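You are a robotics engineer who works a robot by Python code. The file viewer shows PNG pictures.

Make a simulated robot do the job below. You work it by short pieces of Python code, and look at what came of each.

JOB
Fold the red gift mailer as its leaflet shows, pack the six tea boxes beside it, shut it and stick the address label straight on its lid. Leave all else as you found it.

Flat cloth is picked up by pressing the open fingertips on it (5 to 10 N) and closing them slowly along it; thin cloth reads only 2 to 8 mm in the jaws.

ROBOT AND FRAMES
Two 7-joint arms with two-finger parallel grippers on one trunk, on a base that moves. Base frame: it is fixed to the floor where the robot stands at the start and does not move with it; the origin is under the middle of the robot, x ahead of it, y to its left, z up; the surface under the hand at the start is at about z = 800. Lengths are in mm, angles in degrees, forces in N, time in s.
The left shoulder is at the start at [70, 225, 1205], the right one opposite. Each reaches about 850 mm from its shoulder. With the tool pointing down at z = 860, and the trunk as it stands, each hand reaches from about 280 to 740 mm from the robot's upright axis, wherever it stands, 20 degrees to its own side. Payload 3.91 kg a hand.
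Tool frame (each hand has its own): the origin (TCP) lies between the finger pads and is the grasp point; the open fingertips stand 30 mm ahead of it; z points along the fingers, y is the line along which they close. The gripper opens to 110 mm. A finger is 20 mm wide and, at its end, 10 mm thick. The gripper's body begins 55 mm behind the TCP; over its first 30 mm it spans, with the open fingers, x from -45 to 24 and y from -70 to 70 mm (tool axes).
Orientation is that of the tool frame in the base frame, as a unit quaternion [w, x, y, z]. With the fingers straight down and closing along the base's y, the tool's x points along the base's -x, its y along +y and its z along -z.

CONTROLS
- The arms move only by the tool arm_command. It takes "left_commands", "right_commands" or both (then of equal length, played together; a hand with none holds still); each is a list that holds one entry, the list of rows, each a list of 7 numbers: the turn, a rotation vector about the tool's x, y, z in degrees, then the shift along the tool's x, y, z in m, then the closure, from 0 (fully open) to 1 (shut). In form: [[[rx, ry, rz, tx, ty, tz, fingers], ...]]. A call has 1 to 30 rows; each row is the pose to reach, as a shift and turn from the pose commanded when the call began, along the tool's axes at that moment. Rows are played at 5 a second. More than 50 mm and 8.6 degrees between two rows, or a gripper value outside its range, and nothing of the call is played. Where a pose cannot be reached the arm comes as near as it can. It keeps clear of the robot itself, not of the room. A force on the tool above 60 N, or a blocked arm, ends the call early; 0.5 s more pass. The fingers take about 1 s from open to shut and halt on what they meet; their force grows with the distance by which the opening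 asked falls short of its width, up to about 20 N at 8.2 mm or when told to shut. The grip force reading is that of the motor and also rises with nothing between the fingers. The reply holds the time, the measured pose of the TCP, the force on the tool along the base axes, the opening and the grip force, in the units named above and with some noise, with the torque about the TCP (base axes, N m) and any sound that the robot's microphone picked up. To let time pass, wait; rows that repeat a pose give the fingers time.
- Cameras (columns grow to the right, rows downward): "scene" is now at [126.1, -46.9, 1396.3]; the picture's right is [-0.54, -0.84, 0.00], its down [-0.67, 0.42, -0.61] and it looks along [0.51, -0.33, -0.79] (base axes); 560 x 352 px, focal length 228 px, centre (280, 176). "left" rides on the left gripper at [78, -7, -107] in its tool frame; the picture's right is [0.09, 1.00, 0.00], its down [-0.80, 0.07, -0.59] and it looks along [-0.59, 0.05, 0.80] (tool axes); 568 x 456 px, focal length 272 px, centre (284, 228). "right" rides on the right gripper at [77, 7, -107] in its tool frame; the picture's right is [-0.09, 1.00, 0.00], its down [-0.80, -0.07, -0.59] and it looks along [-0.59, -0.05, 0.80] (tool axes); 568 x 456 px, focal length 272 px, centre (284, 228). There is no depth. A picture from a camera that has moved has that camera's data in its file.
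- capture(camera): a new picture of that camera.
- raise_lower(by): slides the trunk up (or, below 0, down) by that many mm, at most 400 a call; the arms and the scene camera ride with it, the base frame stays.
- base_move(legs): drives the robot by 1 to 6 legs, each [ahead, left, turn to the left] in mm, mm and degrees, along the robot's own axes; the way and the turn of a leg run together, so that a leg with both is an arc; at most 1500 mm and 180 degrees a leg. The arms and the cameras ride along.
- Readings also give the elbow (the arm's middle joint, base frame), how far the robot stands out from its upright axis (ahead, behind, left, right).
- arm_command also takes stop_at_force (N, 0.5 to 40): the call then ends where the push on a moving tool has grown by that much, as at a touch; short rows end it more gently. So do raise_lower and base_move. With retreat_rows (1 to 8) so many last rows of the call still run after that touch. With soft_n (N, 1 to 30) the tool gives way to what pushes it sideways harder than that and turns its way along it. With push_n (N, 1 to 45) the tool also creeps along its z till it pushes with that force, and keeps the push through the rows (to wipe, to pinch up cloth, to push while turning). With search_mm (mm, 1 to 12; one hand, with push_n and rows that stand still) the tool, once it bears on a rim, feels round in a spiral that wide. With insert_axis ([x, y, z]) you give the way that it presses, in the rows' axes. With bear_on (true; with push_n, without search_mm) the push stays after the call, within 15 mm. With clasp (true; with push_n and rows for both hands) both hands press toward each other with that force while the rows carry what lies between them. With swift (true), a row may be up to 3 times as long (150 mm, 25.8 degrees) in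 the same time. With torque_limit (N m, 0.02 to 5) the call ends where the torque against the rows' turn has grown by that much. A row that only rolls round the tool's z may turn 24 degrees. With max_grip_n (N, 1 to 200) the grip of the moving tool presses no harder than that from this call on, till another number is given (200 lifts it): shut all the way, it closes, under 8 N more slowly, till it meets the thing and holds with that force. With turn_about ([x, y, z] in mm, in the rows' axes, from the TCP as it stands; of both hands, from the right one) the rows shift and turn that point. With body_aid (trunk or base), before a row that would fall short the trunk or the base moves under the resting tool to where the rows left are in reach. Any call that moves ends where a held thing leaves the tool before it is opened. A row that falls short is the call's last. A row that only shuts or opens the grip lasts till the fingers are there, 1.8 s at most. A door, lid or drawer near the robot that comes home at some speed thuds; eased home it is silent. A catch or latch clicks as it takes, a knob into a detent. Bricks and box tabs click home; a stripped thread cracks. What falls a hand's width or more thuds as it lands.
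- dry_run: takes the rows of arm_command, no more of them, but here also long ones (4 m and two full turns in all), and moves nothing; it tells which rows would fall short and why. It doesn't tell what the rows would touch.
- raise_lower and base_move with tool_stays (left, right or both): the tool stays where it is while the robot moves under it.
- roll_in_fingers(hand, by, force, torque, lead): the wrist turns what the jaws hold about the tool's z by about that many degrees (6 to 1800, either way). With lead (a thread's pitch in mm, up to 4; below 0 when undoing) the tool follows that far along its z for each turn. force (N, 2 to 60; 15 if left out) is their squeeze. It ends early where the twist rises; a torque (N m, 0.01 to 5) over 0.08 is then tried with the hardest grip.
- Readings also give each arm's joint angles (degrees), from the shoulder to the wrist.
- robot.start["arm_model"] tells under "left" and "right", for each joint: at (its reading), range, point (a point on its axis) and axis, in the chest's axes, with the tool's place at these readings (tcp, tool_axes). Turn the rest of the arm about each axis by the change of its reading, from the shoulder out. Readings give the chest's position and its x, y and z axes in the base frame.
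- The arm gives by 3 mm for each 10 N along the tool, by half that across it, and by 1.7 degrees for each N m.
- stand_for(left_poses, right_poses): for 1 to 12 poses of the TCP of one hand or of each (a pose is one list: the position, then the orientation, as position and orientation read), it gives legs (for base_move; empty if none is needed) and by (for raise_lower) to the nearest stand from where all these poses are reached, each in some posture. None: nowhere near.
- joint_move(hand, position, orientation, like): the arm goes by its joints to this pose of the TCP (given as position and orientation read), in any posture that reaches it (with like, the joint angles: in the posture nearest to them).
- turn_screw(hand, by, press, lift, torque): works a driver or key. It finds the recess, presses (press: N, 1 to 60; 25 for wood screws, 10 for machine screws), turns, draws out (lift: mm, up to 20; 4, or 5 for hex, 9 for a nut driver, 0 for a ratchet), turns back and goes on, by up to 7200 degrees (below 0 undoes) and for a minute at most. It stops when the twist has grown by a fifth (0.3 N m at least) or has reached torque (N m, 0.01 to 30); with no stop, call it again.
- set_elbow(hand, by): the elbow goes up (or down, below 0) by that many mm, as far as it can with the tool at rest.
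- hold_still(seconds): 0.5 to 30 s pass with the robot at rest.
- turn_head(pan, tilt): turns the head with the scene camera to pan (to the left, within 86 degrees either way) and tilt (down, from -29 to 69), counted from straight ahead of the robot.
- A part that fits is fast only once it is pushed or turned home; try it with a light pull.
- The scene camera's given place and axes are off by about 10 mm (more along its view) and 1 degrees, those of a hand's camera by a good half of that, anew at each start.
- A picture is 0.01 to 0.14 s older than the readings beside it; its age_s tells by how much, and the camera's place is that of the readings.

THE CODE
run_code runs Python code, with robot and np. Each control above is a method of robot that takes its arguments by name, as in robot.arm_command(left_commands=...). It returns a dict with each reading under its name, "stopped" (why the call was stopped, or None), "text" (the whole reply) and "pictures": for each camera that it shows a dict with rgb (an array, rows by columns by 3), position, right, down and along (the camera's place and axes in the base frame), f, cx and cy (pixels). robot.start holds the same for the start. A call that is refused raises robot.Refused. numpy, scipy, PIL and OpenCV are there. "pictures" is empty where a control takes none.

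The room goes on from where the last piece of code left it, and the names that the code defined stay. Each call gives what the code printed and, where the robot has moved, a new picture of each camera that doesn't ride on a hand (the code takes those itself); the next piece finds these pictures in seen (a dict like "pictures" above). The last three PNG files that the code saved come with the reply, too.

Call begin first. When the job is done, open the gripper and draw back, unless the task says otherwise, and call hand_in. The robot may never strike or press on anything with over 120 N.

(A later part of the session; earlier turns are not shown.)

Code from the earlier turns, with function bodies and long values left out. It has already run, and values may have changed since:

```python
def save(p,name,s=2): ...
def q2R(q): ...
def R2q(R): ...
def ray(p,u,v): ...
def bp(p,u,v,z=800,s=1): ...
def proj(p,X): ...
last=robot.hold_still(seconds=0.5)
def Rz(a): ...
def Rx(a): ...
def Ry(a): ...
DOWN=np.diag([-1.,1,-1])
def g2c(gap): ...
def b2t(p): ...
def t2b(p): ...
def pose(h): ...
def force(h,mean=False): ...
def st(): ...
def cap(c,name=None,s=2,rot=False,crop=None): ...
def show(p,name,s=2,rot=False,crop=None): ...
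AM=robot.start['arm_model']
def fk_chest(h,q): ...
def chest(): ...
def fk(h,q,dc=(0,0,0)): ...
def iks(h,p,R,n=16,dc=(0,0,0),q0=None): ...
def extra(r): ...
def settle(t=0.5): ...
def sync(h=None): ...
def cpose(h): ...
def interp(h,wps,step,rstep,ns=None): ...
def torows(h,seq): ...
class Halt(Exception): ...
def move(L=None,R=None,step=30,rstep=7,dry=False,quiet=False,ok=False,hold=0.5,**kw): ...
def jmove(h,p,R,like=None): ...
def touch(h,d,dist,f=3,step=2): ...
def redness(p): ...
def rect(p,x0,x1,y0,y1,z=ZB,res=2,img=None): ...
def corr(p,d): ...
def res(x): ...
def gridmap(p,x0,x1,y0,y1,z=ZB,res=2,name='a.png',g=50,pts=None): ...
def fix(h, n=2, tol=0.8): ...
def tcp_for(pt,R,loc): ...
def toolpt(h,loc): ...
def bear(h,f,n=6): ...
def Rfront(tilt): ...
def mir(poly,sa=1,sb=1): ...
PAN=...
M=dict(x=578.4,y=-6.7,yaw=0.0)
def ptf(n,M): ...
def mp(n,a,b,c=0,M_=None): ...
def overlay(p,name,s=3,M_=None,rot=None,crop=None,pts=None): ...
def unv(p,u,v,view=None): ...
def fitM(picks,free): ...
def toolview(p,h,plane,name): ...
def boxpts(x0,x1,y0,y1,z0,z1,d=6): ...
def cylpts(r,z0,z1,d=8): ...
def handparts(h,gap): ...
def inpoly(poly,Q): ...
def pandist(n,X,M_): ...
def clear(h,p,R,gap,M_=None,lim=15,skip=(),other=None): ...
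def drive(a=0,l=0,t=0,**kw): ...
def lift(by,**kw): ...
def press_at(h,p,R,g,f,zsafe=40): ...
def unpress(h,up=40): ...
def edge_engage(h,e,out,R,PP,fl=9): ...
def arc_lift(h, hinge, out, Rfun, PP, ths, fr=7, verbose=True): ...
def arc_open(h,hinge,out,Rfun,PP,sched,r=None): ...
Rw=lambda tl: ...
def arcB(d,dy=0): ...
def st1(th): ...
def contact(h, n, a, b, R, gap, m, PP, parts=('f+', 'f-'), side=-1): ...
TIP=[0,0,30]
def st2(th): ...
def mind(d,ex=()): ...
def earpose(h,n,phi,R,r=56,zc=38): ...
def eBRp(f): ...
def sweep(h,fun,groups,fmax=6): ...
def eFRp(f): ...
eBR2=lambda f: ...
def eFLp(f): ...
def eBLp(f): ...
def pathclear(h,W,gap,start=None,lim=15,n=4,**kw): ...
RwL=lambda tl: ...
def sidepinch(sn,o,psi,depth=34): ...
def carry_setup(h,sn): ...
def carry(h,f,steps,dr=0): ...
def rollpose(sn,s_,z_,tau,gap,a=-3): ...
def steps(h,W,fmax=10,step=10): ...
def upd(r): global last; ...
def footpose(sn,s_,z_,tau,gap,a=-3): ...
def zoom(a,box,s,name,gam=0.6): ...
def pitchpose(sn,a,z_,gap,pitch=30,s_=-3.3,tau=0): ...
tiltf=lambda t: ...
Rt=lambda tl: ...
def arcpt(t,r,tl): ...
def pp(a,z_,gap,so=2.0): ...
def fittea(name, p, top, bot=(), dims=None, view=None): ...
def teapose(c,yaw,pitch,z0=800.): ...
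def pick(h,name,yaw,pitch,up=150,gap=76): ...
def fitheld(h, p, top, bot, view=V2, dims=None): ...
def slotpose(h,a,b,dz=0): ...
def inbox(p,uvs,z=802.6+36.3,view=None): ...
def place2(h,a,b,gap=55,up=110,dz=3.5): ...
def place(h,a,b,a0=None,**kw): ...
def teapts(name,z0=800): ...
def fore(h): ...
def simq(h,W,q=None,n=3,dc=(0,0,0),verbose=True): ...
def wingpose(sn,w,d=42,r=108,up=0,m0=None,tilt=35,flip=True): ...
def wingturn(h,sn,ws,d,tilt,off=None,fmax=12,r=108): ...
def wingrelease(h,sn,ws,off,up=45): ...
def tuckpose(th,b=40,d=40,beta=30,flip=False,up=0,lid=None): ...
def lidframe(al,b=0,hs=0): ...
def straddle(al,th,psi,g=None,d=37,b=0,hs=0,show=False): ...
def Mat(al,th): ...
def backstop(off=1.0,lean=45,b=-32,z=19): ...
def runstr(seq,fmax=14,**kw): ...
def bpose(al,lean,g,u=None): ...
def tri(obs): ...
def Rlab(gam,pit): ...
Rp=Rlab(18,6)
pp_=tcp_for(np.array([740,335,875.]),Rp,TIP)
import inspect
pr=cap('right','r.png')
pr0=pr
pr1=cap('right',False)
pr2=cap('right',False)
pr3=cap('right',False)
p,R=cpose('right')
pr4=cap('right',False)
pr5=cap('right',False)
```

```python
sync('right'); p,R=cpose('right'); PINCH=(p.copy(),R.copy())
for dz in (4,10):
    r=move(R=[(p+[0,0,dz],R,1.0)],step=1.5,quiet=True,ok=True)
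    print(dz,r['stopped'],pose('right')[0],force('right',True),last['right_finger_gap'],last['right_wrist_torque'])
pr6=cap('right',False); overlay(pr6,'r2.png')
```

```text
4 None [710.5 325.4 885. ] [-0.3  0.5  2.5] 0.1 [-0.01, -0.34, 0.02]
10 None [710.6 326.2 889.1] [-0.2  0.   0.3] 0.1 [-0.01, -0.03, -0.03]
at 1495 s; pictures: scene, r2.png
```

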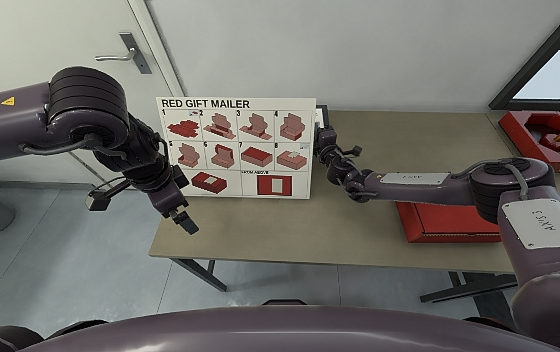

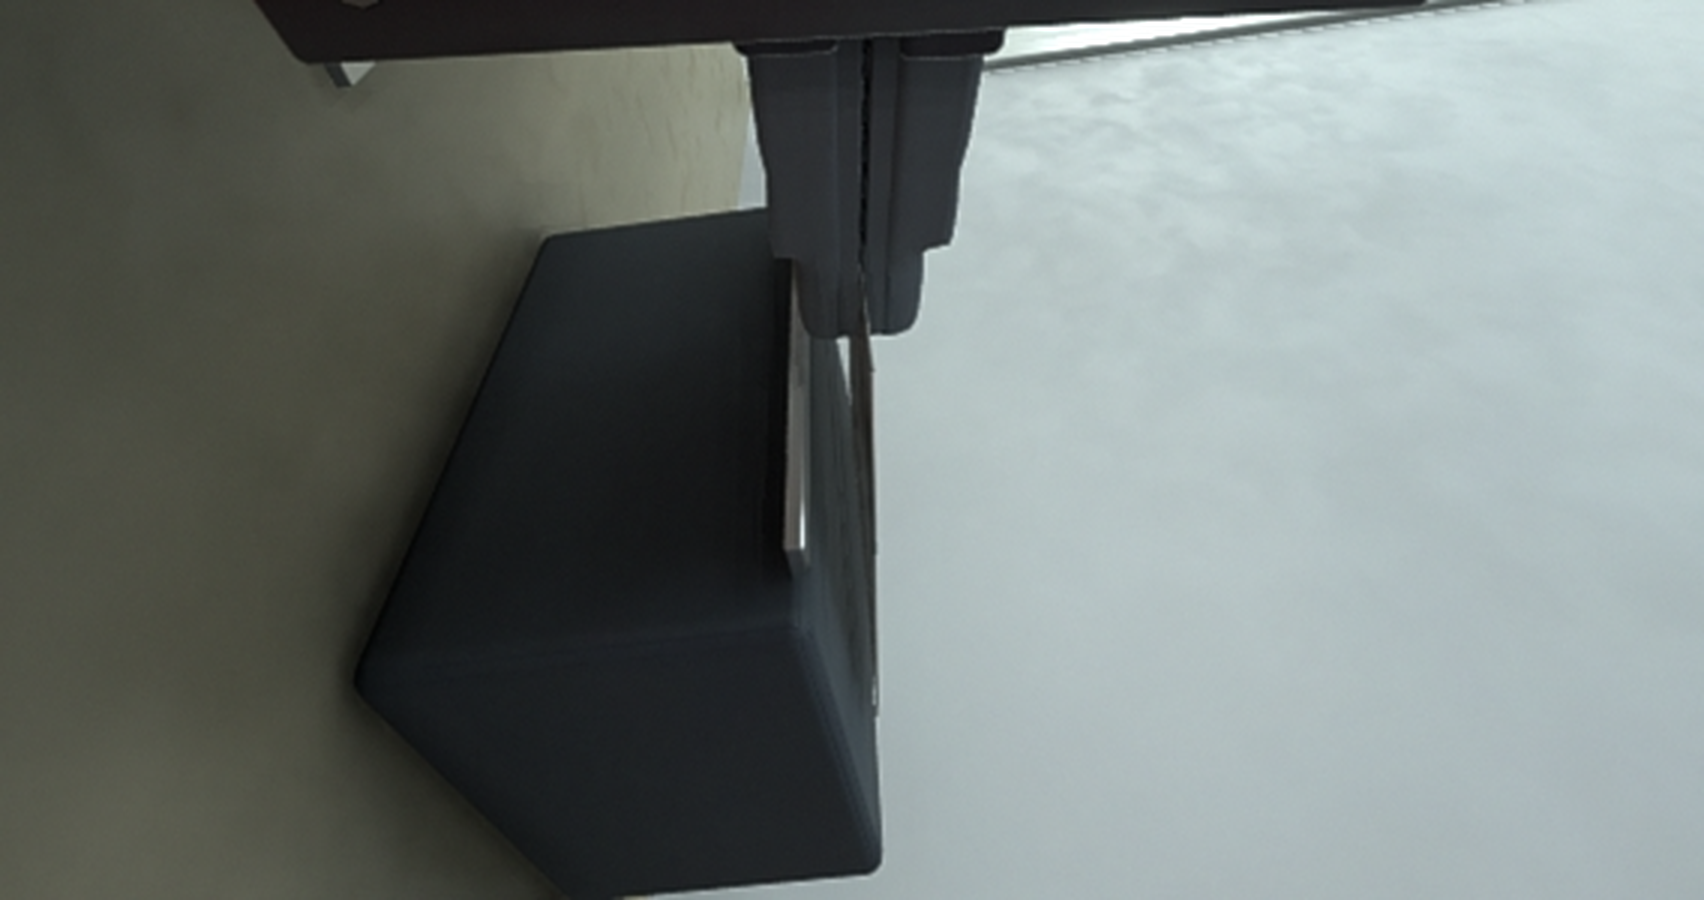

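```python
p,R=PINCH
for dz in (18,35):
    r=move(R=[(p+[0,0,dz],R,1.0)],step=2.5,quiet=True,ok=True)
    print(dz,r['stopped'],pose('right')[0],force('right',True),last['right_finger_gap'],last['right_wrist_torque'])
pr7=cap('right',False); overlay(pr7,'r2.png')
```

```text
18 None [712.5 325.8 898.2] [-0.2 -0.   0.1] 0.1 [0.05, 0.0, 0.04]
35 None [712.1 325.2 915.4] [-0.1 -0.3  0.1] 0.1 [0.0, 0.0, 0.0]
at 1499 s; pictures: scene, r2.png
```

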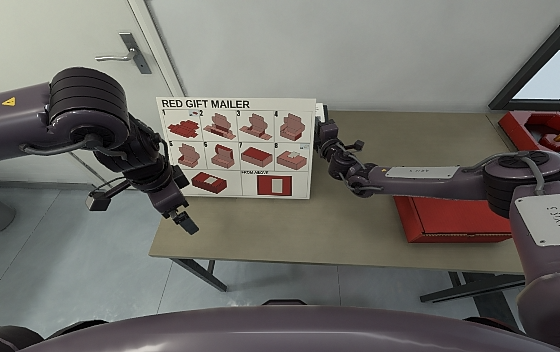

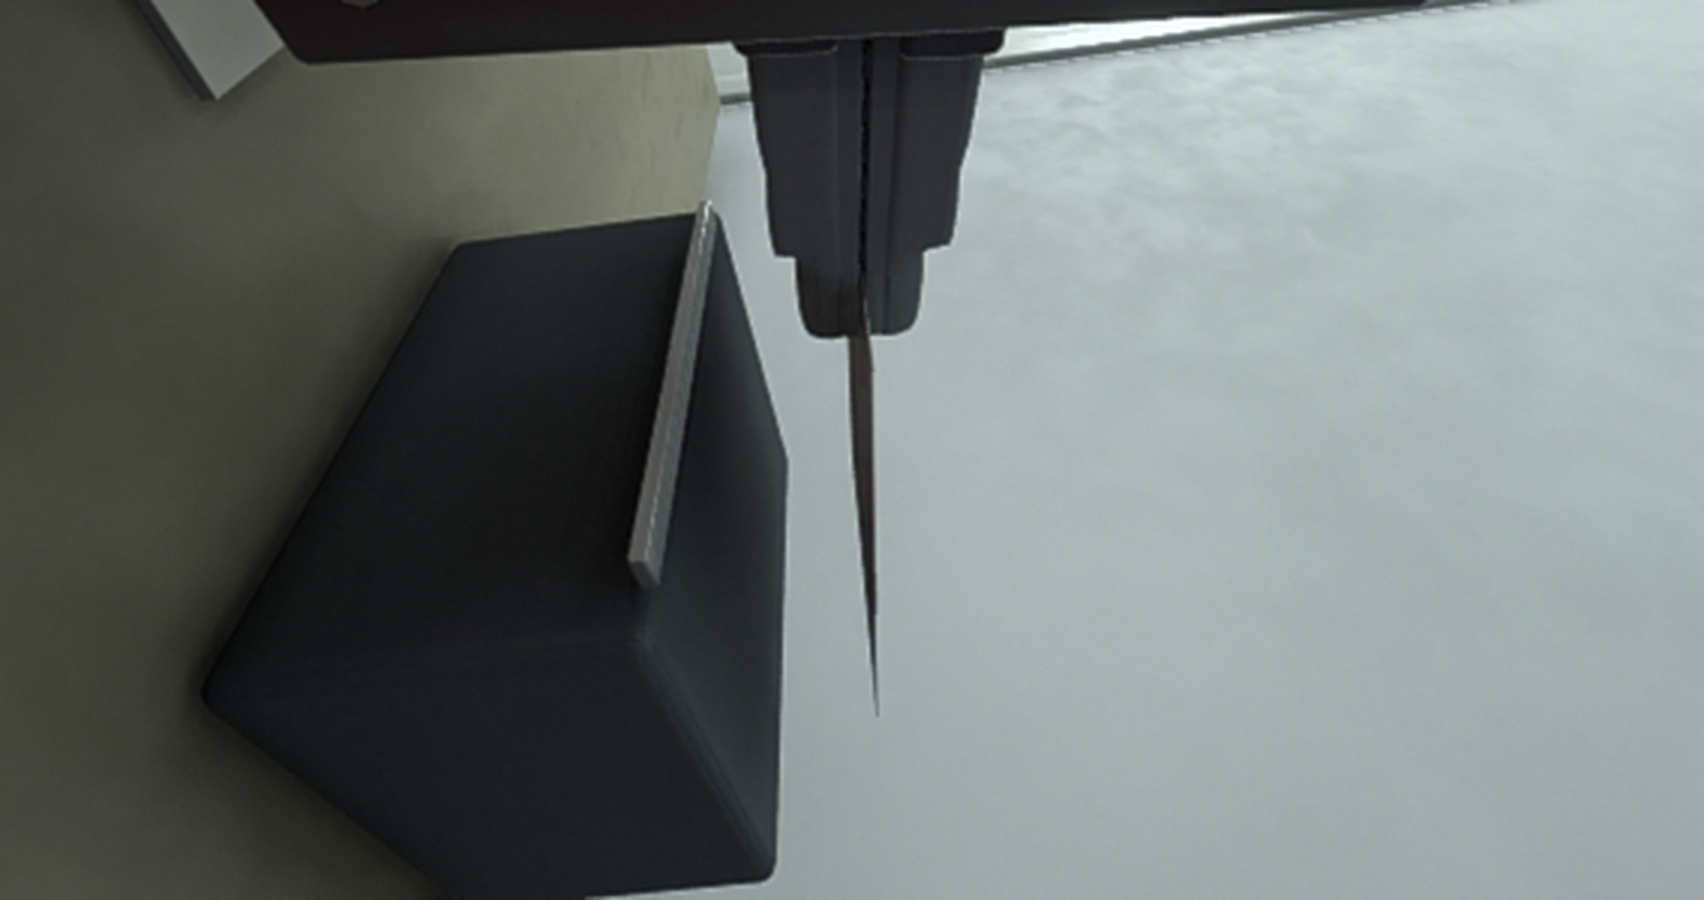

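```python
p,R=cpose('right')
W=[(p+[0,-45,15],R),(p+[-20,-90,70],R),(p+[-50,-120,90],R)]
print(pathclear('right',W,0))
q=simq('right',W); print(fk('right',q)[2][3:])
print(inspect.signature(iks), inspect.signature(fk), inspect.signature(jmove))
print(chest(), last['trunk travel left (down, up)'], last['stands out'])
print({k:round(v,1) for k,v in M.items()})
print(PAN['lid'], PAN.keys())
```

```text
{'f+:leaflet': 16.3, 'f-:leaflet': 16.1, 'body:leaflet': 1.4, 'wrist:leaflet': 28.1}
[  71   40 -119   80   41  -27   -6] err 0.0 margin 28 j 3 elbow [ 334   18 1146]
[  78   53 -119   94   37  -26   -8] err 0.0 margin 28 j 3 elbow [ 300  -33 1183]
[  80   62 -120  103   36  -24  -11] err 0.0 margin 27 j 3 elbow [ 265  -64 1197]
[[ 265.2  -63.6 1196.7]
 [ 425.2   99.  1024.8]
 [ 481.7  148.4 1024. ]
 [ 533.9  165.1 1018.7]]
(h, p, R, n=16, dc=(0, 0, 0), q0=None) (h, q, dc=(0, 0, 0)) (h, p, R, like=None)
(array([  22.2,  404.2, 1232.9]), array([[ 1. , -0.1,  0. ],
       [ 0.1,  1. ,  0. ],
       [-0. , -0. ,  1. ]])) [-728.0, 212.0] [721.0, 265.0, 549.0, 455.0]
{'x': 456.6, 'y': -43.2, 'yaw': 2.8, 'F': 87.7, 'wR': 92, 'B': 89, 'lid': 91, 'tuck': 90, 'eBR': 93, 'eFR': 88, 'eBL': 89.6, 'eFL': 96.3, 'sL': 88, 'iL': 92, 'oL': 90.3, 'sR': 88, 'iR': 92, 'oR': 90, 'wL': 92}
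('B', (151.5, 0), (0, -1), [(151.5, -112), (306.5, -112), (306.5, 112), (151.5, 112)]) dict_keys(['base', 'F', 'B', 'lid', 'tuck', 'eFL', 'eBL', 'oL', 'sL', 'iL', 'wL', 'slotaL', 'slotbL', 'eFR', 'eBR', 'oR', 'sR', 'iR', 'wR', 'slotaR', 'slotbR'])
at 1499 s; pictures: none, as the robot has not moved
```

```python
r=move(R=[(w[0],w[1],1.0) for w in W],step=8,quiet=True)
print(pose('right')[0],force('right',True),last['right_finger_gap'],last['right_joint angles'])
s1=cap('scene','s.png',3)
pr8=cap('right',False); overlay(pr8,'r2.png',s=2)
```

```text
off target right [-0.3  2.1  0.4] 0.9 F [-0.3  0.  -0. ]
[ 661.5  208.4 1006. ] [-0.3  0.  -0. ] 0.1 [83.6, 62.3, -122.6, 104.6, 35.3, -25.2, -10.4]
at 1505 s; pictures: scene, s.png, r2.png
```

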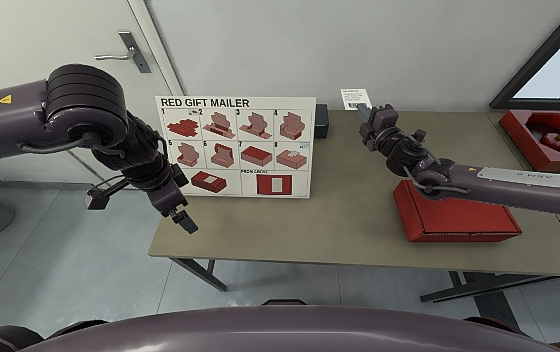

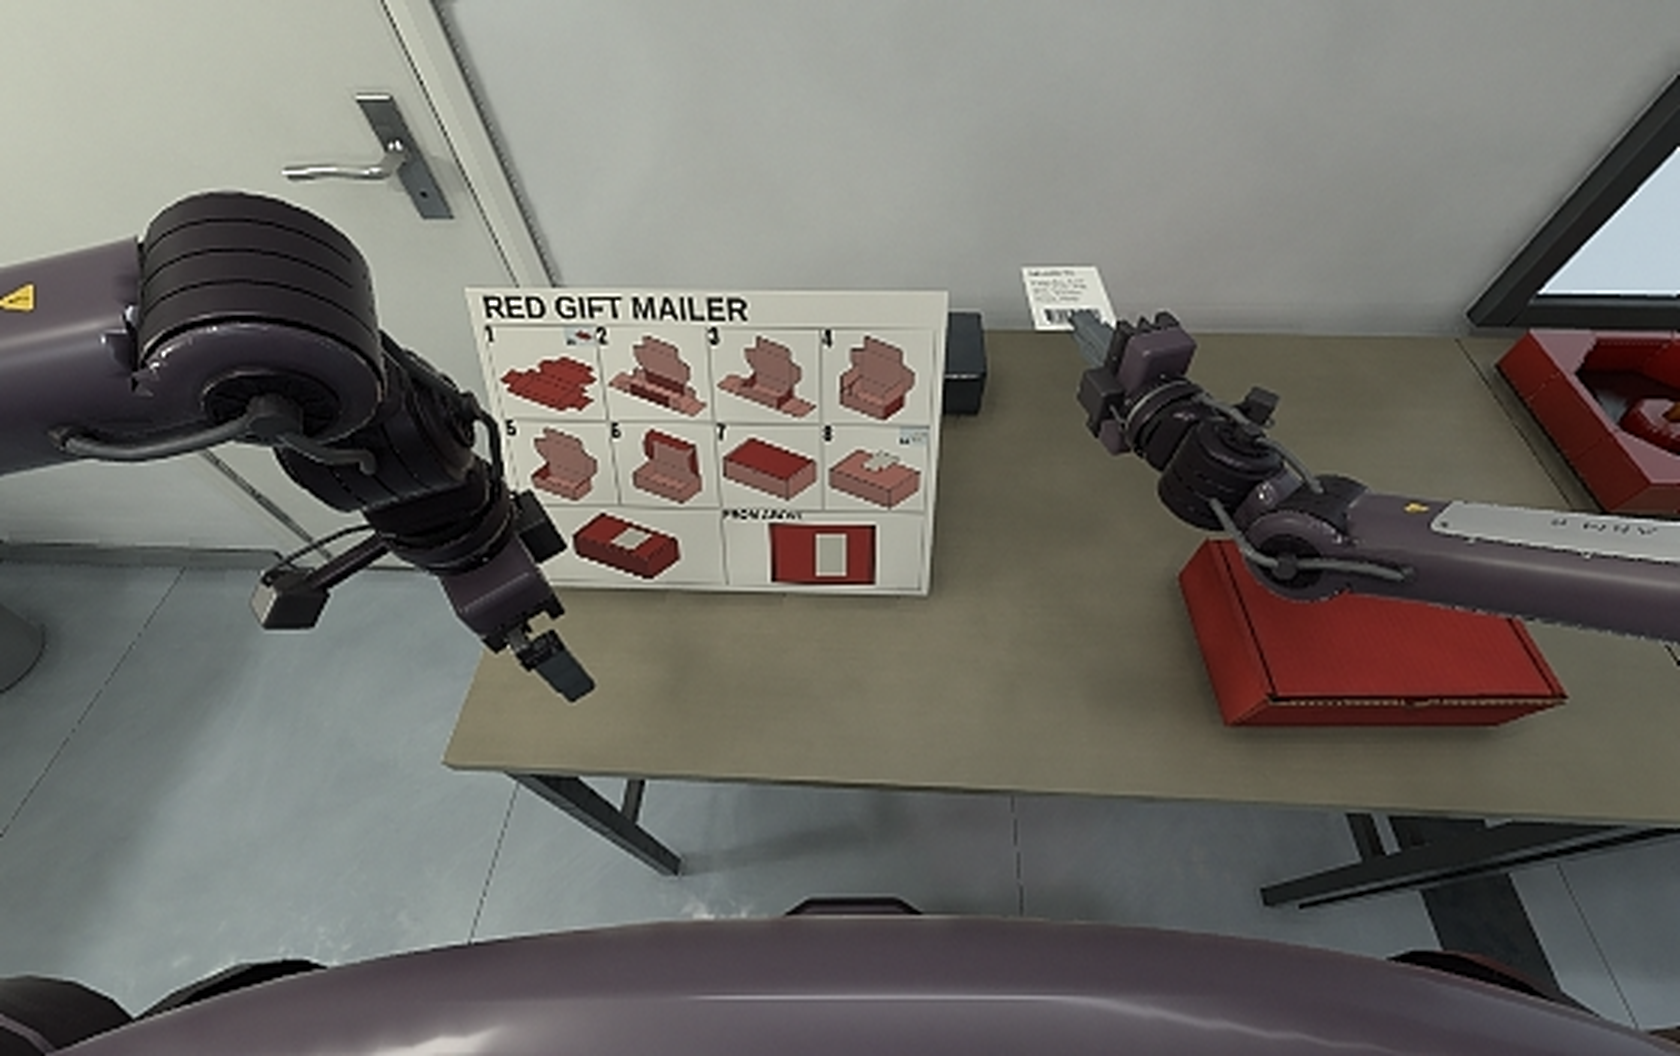

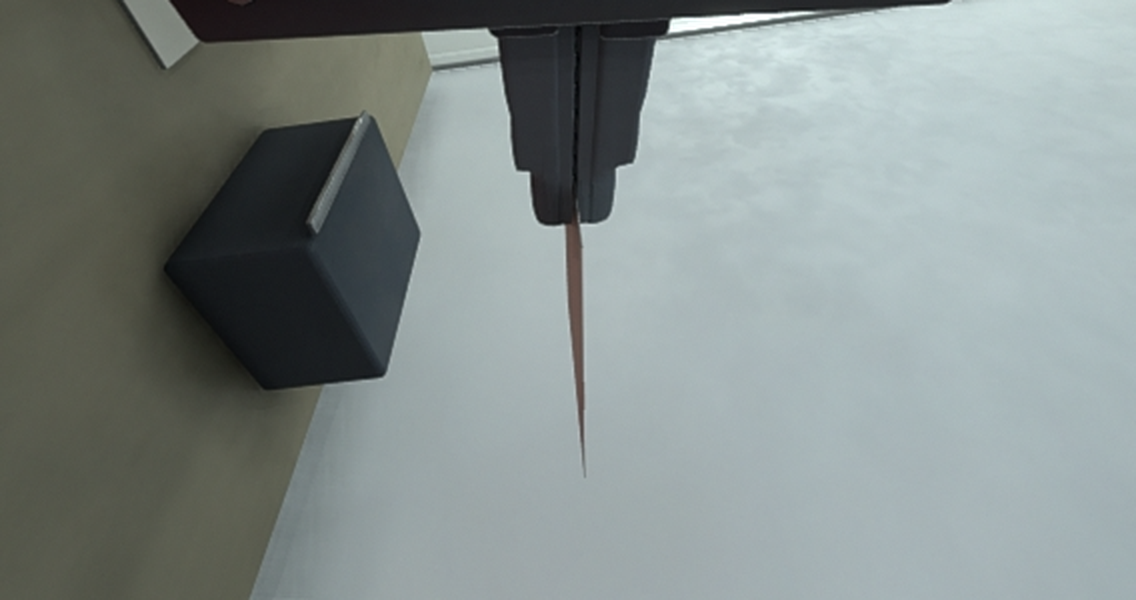

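```python
import glob,os
for k,v in list(globals().items()):
    if isinstance(v,dict) and 'rgb' in v and 'along' in v:
        pos=np.array(v['position'],float); al=np.array(v['along'],float)
        if pos[1]>300 and v.get('cam')!='scene': print(k,v.get('cam'),np.round(pos),np.round(al,2))
print(sorted(glob.glob('*.png'),key=os.path.getmtime))
```

```text
PLF left [ 414.  566. 1041.] [-0.2 -0.7 -0.7]
C_ left [ 813.  625. 1163.] [ 0.1 -0.6 -0.8]
['c.png', 'b.png', 'z1.png', 'ov.png', 'a.png', 'left.png', 'right.png', 'scene.png', 'r.png', 'r1.png', 's.png', 'r2.png']
at 1505 s; pictures: none, as the robot has not moved
```

```python
pL,RL=cpose('left'); print(pL,RL)
W=[(np.array([400,560,990.]),DOWN),(np.array([455,440,950.]),DOWN)]
print(pathclear('left',W,110)); simq('left',W)
```

```text
[363.9 649.9 998.9] [[-0.6  0.8 -0. ]
 [ 0.8  0.6 -0. ]
 [-0.  -0.  -1. ]]
{}
[ 110   40 -107  121  -79   11  167] err 0.0 margin 5 j 7 elbow [ 296  823 1305]
[ 103   14 -108   98  -74   10  170] err 0.0 margin 2 j 7 elbow [ 362  702 1289]
at 1505 s; pictures: none, as the robot has not moved
```

```python
W=[(np.array([400,560,990.]),RL,1.0),(np.array([445,440,945.]),RL,1.0)]
print(pathclear('left',W,0)); q=simq('left',W)
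if q[6]<160:
    move(L=W,quiet=True)
    pl=cap('left',False); PLEAF=pl
    show(pl,'l.png',3,False,(0,0,568,330))
    print(last['left_joint angles'])
```

```text
{}
[ 111   40 -108  122  -78   11  117] err 0.0 margin 6 j 5 elbow [ 295  823 1308]
[ 103   14 -109  100  -72   10  122] err 0.0 margin 12 j 5 elbow [ 361  704 1290]
  off target left [-1.4 -1.4 -2.4] 0.3 F [-0.2 -0.3  0.2]
[106.9, 12.9, -113.7, 102.2, -67.2, 11.6, 125.1]
at 1508 s; pictures: scene, l.png
```

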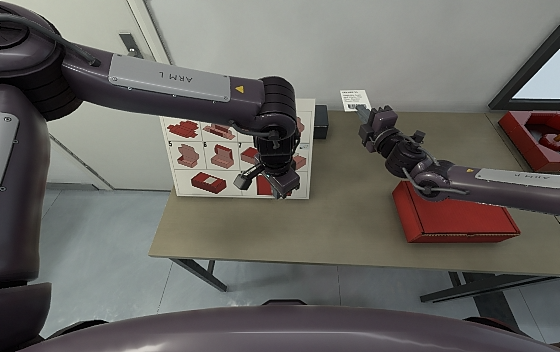

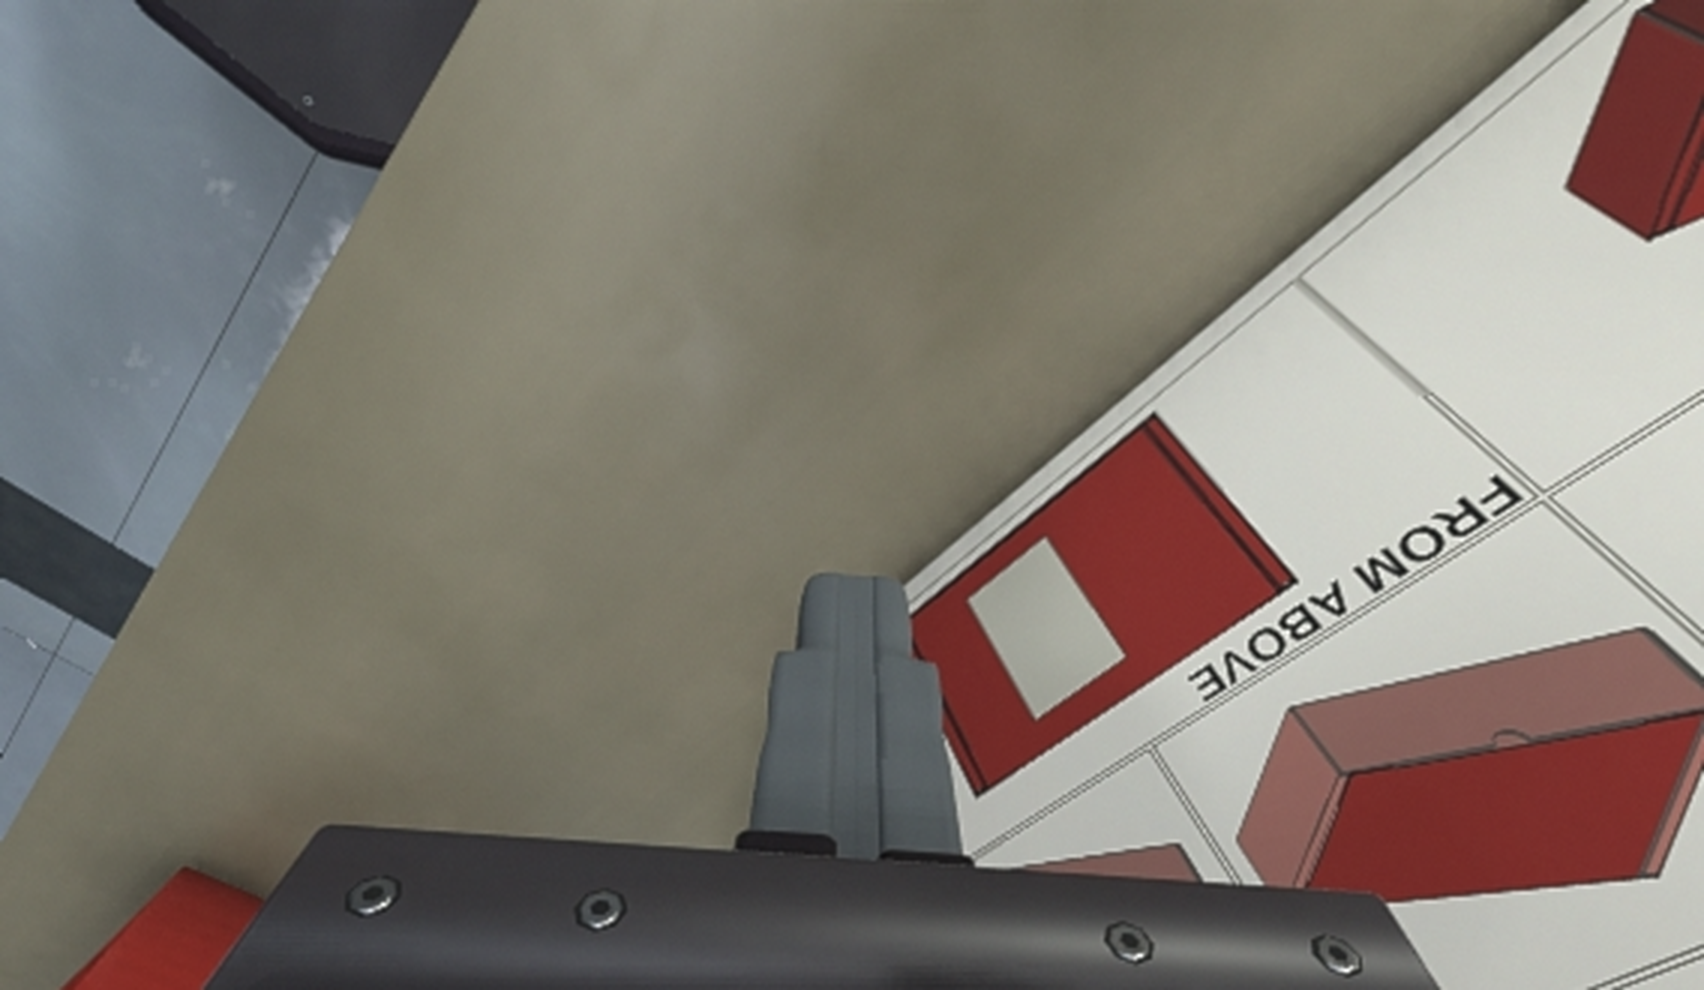

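```python
R2=Ry(-30)@RL
W=[(np.array([480,440,1020.]),R2,1.0)]
print(R2[:,2],pathclear('left',W,0)); q=simq('left',W)
if q[6]<160 and R2[0,2]>0:
    move(L=W,quiet=True)
    pl=cap('left',False); PLEAF2=pl
    show(pl,'l.png',3,True,(0,0,568,300))
    print(last['left_joint angles'])
```

```text
[ 0.5 -0.  -0.9] {}
[ 118   14 -112  116  -68  -12  137] err 0.0 margin 16 j 5 elbow [ 338  702 1365]
  off target left [-1.1  2.2 -2.5] 0.2 F [-0.1 -0.1 -0.2]
[118.1, 15.0, -112.1, 117.1, -68.6, -12.1, 137.5]
at 1511 s; pictures: scene, l.png
```

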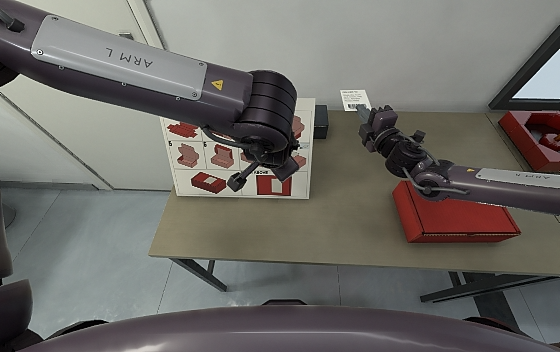

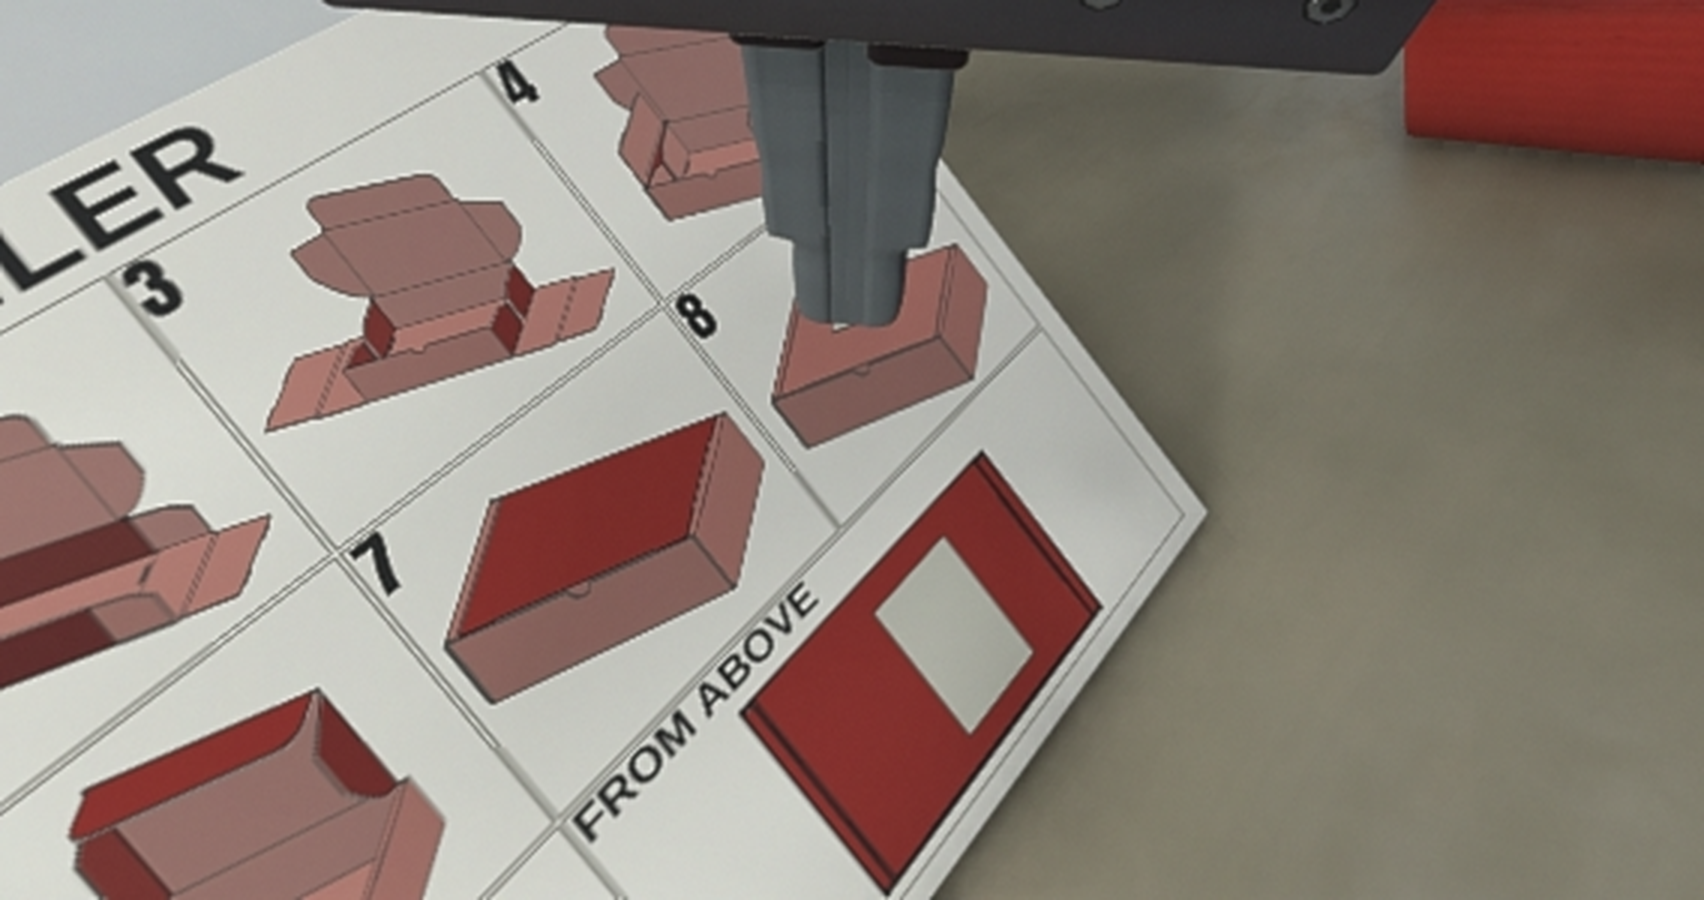

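```python
p,R=cpose('left'); print(clear('left',p,R,90))
move(L=[(p,R,g2c(90))],quiet=True)
pl=cap('left',False); PLEAF3=pl
show(pl,'l.png',6,True,(150,40,400,290))
```

```text
{}
  off target left [-1.4  2.1 -2.3] 0.2 F [-0.  -0.1 -0.1]
at 1513 s; pictures: scene, l.png
```

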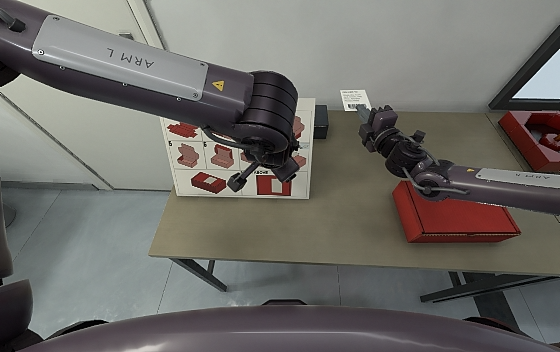

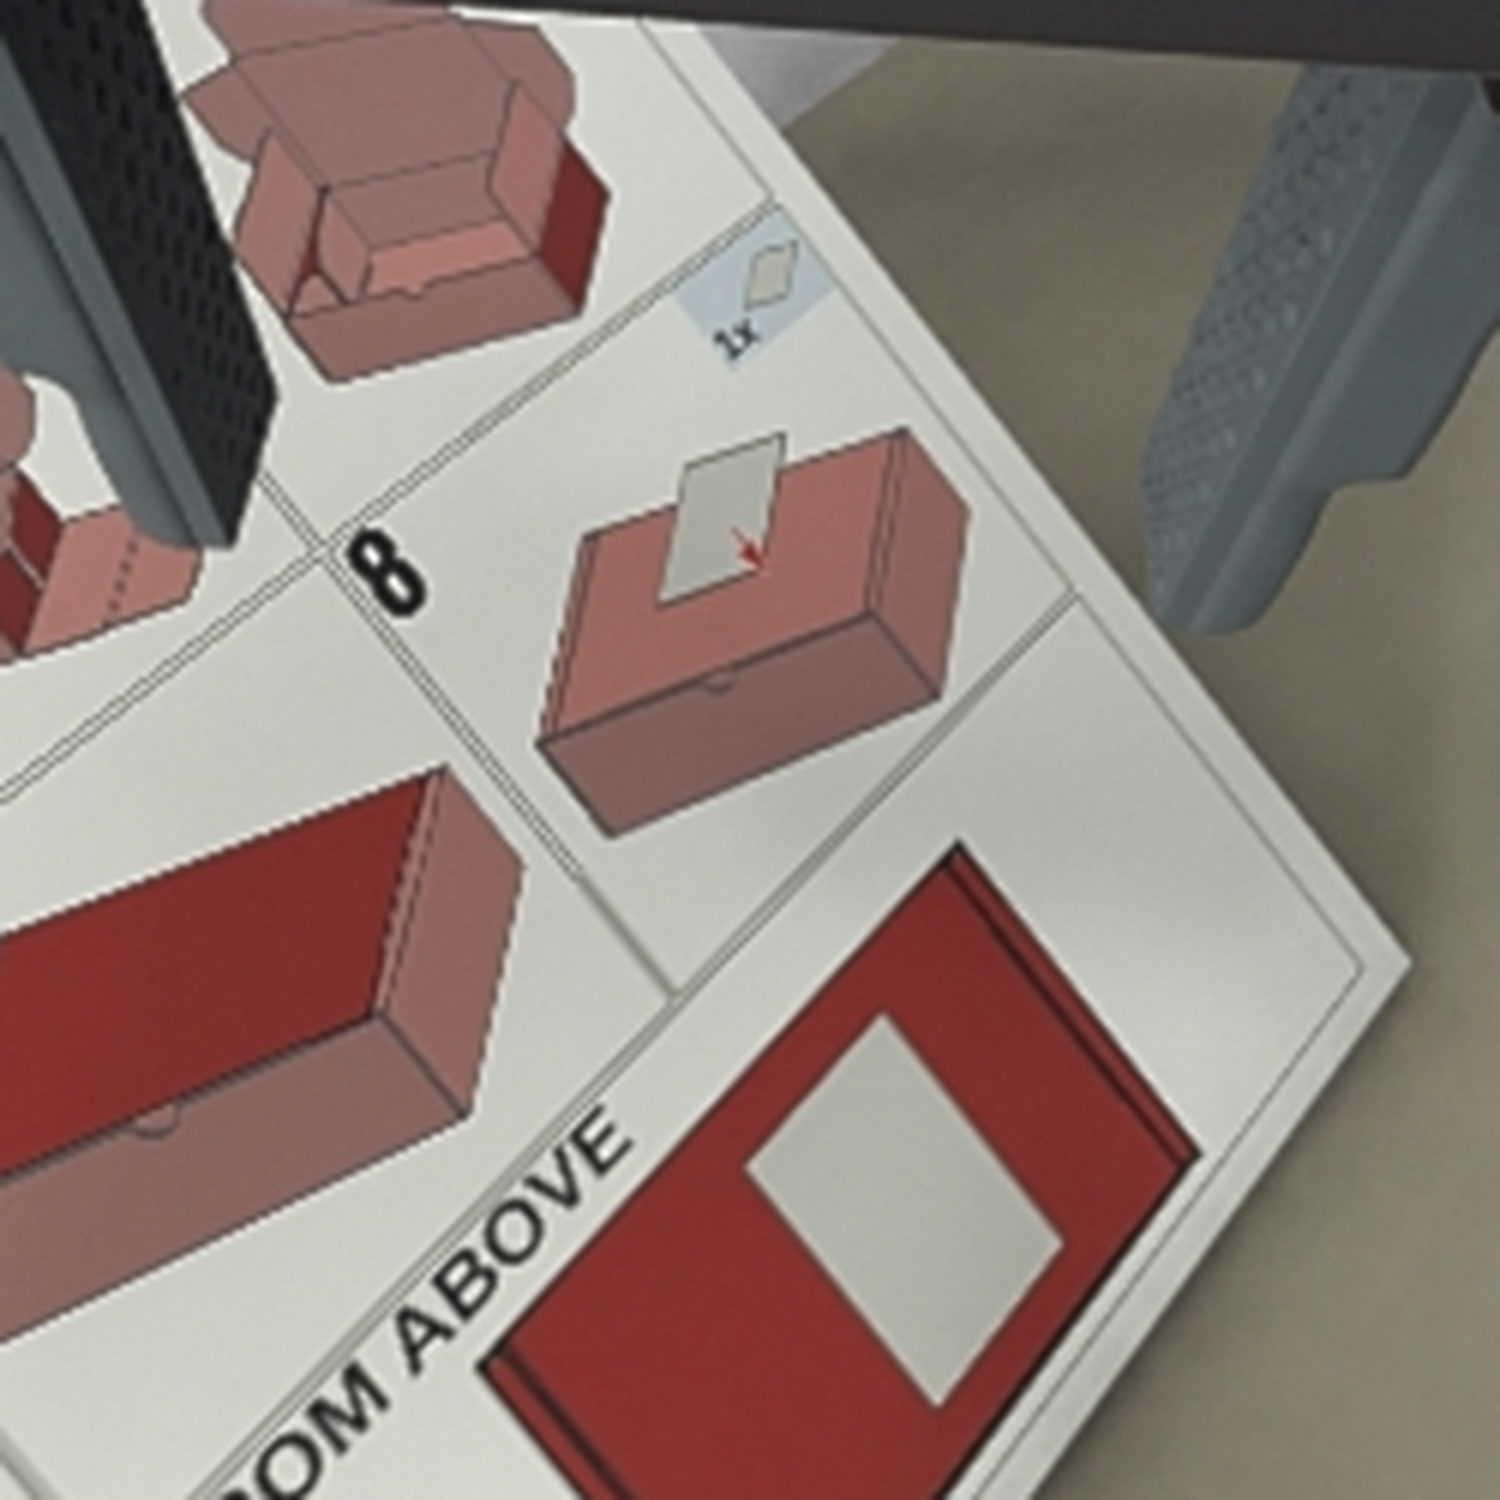

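```python
import cv2
src=np.float32([[742,712],[982,452],[1102,607],[888,893]]); dst=np.float32([[80,122],[80,-122],[-80,-122],[-80,122]])
H=cv2.getPerspectiveTransform(src,dst)
lab=cv2.perspectiveTransform(np.float32([[[875,613],[944,538],[1032,651],[970,733]]]),H)[0]; print(lab,lab.mean(0))
print(PAN['base'],PAN['oL'],PAN['sL'],PAN['F'])
# label in tool frame at pinch
pP,RP=PINCH
LC=np.array([[724,375.5,875],[724,298.5,875],[838,298.5,875],[838,375.5,875]],float)
LT=(LC-pP)@RP; print(LT)
LT[:,1]=0
Xs=pose('right')[0]+LT@pose('right')[1].T
s2=cap('scene',False); overlay(s2,'s.png',s=8,crop=(320,70,420,150),pts=Xs)
overlay(pr8,'r2.png',s=3,pts=pr8['tool'][0]+LT@pr8['tool'][1].T)
```

```text
[[ 57.2  16.9]
 [ 56.2 -55.9]
 [-55.7 -55.7]
 [-56.5  16.9]] [  0.3 -19.5]
(None, None, None, [(-79, -123.3), (-79, 123.3), (79, 123.3), (79, -123.3)]) ('base', (0, 123.3), (1, 0), [(-80, 123.3), (-80, 197), (80, 197), (80, 123.3)]) ('oL', (0, 197), (1, 0), [(-76.5, 197), (-76.5, 203), (76.5, 203), (76.5, 197)]) ('base', (-79, 0), (0, 1), [(-79, -120), (-152, -120), (-152, -11), (-141, 0), (-152, 11), (-152, 120), (-79, 120)])
[[-43.1   2.9  27.1]
 [ 30.2   5.3   3.7]
 [ 65.1  -5.2 111.7]
 [ -8.2  -7.5 135.1]]
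at 1513 s; pictures: s.png, r2.png
```

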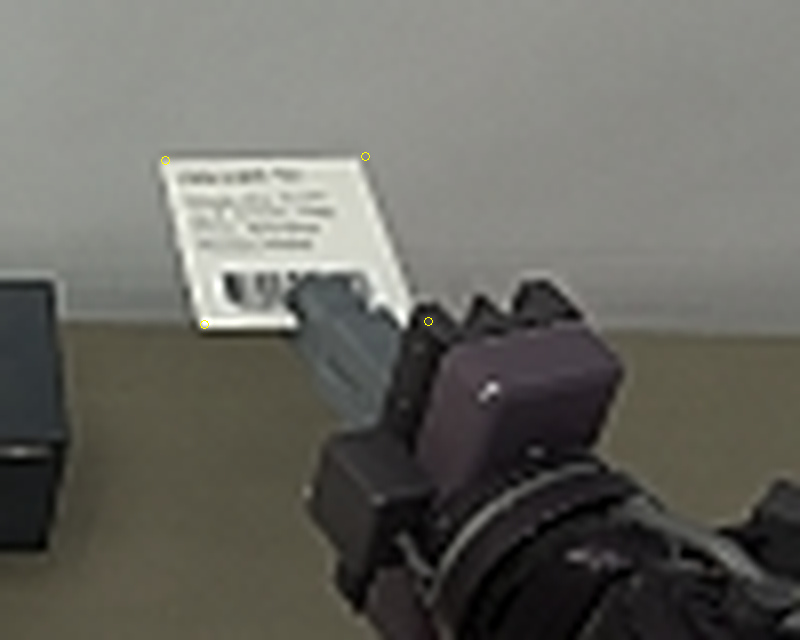

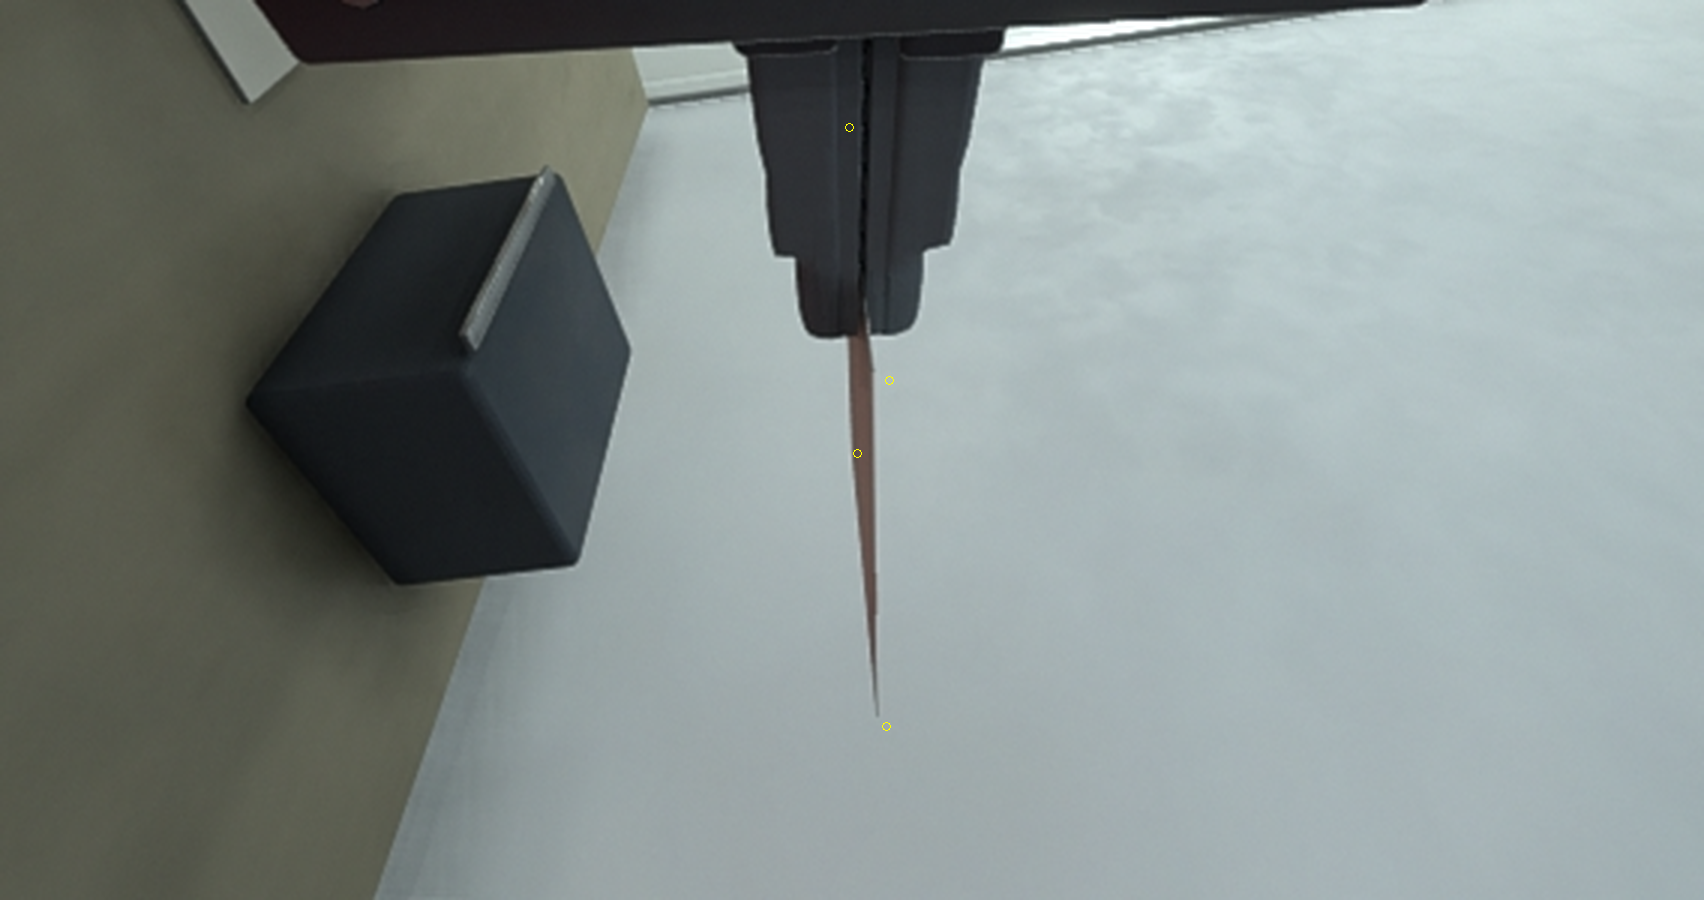

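```python
def labframe(LT):
    c=LT.mean(0); u=(LT[2]+LT[3]-LT[0]-LT[1]); u/=np.linalg.norm(u); v=(LT[0]+LT[3]-LT[1]-LT[2]); v-=u*(u@v); v/=np.linalg.norm(v)
    return c,np.stack([u,v,np.cross(u,v)],1)
def mbase(a,b,z): 
    c,s=np.cos(np.radians(M['yaw'])),np.sin(np.radians(M['yaw'])); return np.array([M['x']+a*c-b*s,M['y']+a*s+b*c,z])
def laypose(pit,zfar,a=0.5,b=-19.4,dyaw=0,roll=0):
    c,RLt=labframe(LT); Rw=Rz(M['yaw']+dyaw)@Ry(pit)@Rx(roll); R=Rw@RLt.T
    far=(LT[2]+LT[3])/2; hl=np.linalg.norm(far-c)
    return mbase(a+hl,b,zfar)-R@far,R
pq,Rq=laypose(9,875); print(pq,Rq, pq+LT@Rq.T, pq+Rq@TIP)
print(AM['right']['range'])
ch=chest()[0]; rb=np.array([14.6,394.8])
for bx,by,dz in [(-160,0,0),(-120,0,0),(-80,0,0),(-120,0,-100),(-80,0,-100),(-120,-60,-50),(-80,-60,-50),(-80,60,-50)]:
    dc=(bx-rb[0],by-rb[1],dz)
    print('---',bx,by,dz)
    p0,R0=fk('right',last['right_joint angles'],dc)[:2]
    q=simq('right',[((p0+pq)/2+[0,0,50],Rq),(pq+[0,0,100],Rq),(pq,Rq)],dc=dc,verbose=False); q=simq('right',[(pq,Rq),(pq-Rq[:,2]*50,Rq)],q=q,dc=dc)
    RLp=Ry(-15)@RL
    q=simq('left',[(mbase(45,-19,875+120)-RLp[:,2]*30,RLp),(mbase(45,-19,875)-RLp[:,2]*30,RLp)],dc=dc)
```

```text
[390.7 -76.7 894.7] [[ 0.3 -0.2  0.9]
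 [-0.9 -0.   0.4]
 [-0.  -1.  -0.1]] [[ 400.7  -26.8  892.8]
 [ 404.7 -103.7  892.7]
 [ 516.7  -98.2  875. ]
 [ 512.7  -21.4  875. ]] [418.4 -66.1 890.3]
[[-66.0, 170.0], [-23.0, 147.0], [-147.0, 147.0], [2.0, 144.0], [-84.0, 84.0], [-115.0, 115.0], [-172.0, 172.0]]
--- -160 0 0
[  62   44 -124  102   59  -32  -26] err 0.0 margin 23 j 3 elbow [ 131 -398 1117]
[  60   49 -126  110   67  -30  -34] err 0.0 margin 17 j 5 elbow [ 110 -418 1117]
[ 109  -23 -136   38  -55   37  110] err 8.4 margin 0 j 2 elbow [ 168  122 1305]
[  92  -23 -132   31  -54   23  104] err 12.6 margin 0 j 2 elbow [ 178  121 1226]
--- -120 0 0
[  58   45 -125  107   66  -32  -34] err 0.0 margin 18 j 5 elbow [ 158 -404 1106]
[  55   50 -127  115   73  -28  -42] err 0.0 margin 11 j 5 elbow [ 136 -423 1104]
[ 109  -19 -123   46  -66   26  107] err 0.1 margin 4 j 2 elbow [ 213  140 1314]
[  95  -21 -128   41  -58   19  108] err 0.0 margin 2 j 2 elbow [ 221  130 1242]
--- -80 0 0
[  53   47 -125  112   73  -29  -43] err 0.0 margin 11 j 5 elbow [ 183 -409 1092]
[  48   51 -126  119   79  -24  -50] err 0.0 margin 5 j 5 elbow [ 158 -427 1088]
[ 111  -12 -115   61  -68   18  113] err 0.0 margin 11 j 2 elbow [ 258  172 1329]
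[  98  -15 -122   57  -59   10  113] err 0.0 margin 8 j 2 elbow [ 270  161 1260]
--- -120 0 -100
[  71   54 -125  124   59  -39  -37] err 0.0 margin 20 j 4 elbow [ 151 -437 1061]
[  67   60 -127  133   68  -35  -47] err 0.0 margin 11 j 4 elbow [ 125 -454 1056]
[ 121  -22 -128   42  -68   42  105] err 0.1 margin 1 j 2 elbow [ 187  123 1262]
[ 109  -19 -127   48  -61   28  111] err 0.0 margin 4 j 2 elbow [ 213  138 1211]
--- -80 0 -100
[  65   55 -125  130   69  -37  -48] err 0.0 margin 14 j 4 elbow [ 181 -438 1044]
[  59   59 -128  138   76  -30  -58] err 0.0 margin 6 j 4 elbow [ 154 -454 1037]
[ 122  -14 -114   57  -74   29  108] err 0.0 margin 9 j 2 elbow [ 233  162 1277]
[ 110  -13 -118   62  -65   18  114] err 0.0 margin 10 j 2 elbow [ 260  170 1222]
--- -120 -60 -50
[  64   38 -124  112   68  -43  -40] err 0.0 margin 16 j 5 elbow [ 191 -431 1064]
[  59   41 -126  120   78  -39  -52] err 0.0 margin 6 j 5 elbow [ 171 -447 1052]
[ 116   -7 -118   58  -69   25  104] err 0.0 margin 15 j 5 elbow [ 214  140 1302]
[ 103   -7 -122   59  -60   15  107] err 0.0 margin 16 j 2 elbow [ 233  141 1240]
--- -80 -60 -50
[  56   38 -122  117   76  -40  -52] err 0.0 margin 8 j 5 elbow [ 212 -434 1037]
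[  49   42 -122  125   84  -33  -63] err 0.0 margin 0 j 5 elbow [ 186 -450 1022]
[ 117   -1 -113   72  -71   19  110] err 0.0 margin 13 j 5 elbow [ 251  170 1314]
[ 105   -2 -119   72  -62    9  113] err 0.0 margin 21 j 2 elbow [ 273  166 1252]
--- -80 60 -50
[  62   63 -128  124   65  -24  -39] err 0.0 margin 19 j 5 elbow [ 144 -405 1101]
[  57   69 -131  130   70  -18  -46] err 0.0 margin 14 j 4 elbow [ 113 -422 1106]
[ 109  -23 -103   41  -80   13  102] err 5.6 margin 0 j 2 elbow [ 244  176 1263]
[ 83 -23 -79  32 -81 -26  87] err 2.6 margin 0 j 2 elbow [ 255  177 1154]
at 1513 s; pictures: none, as the robot has not moved
```

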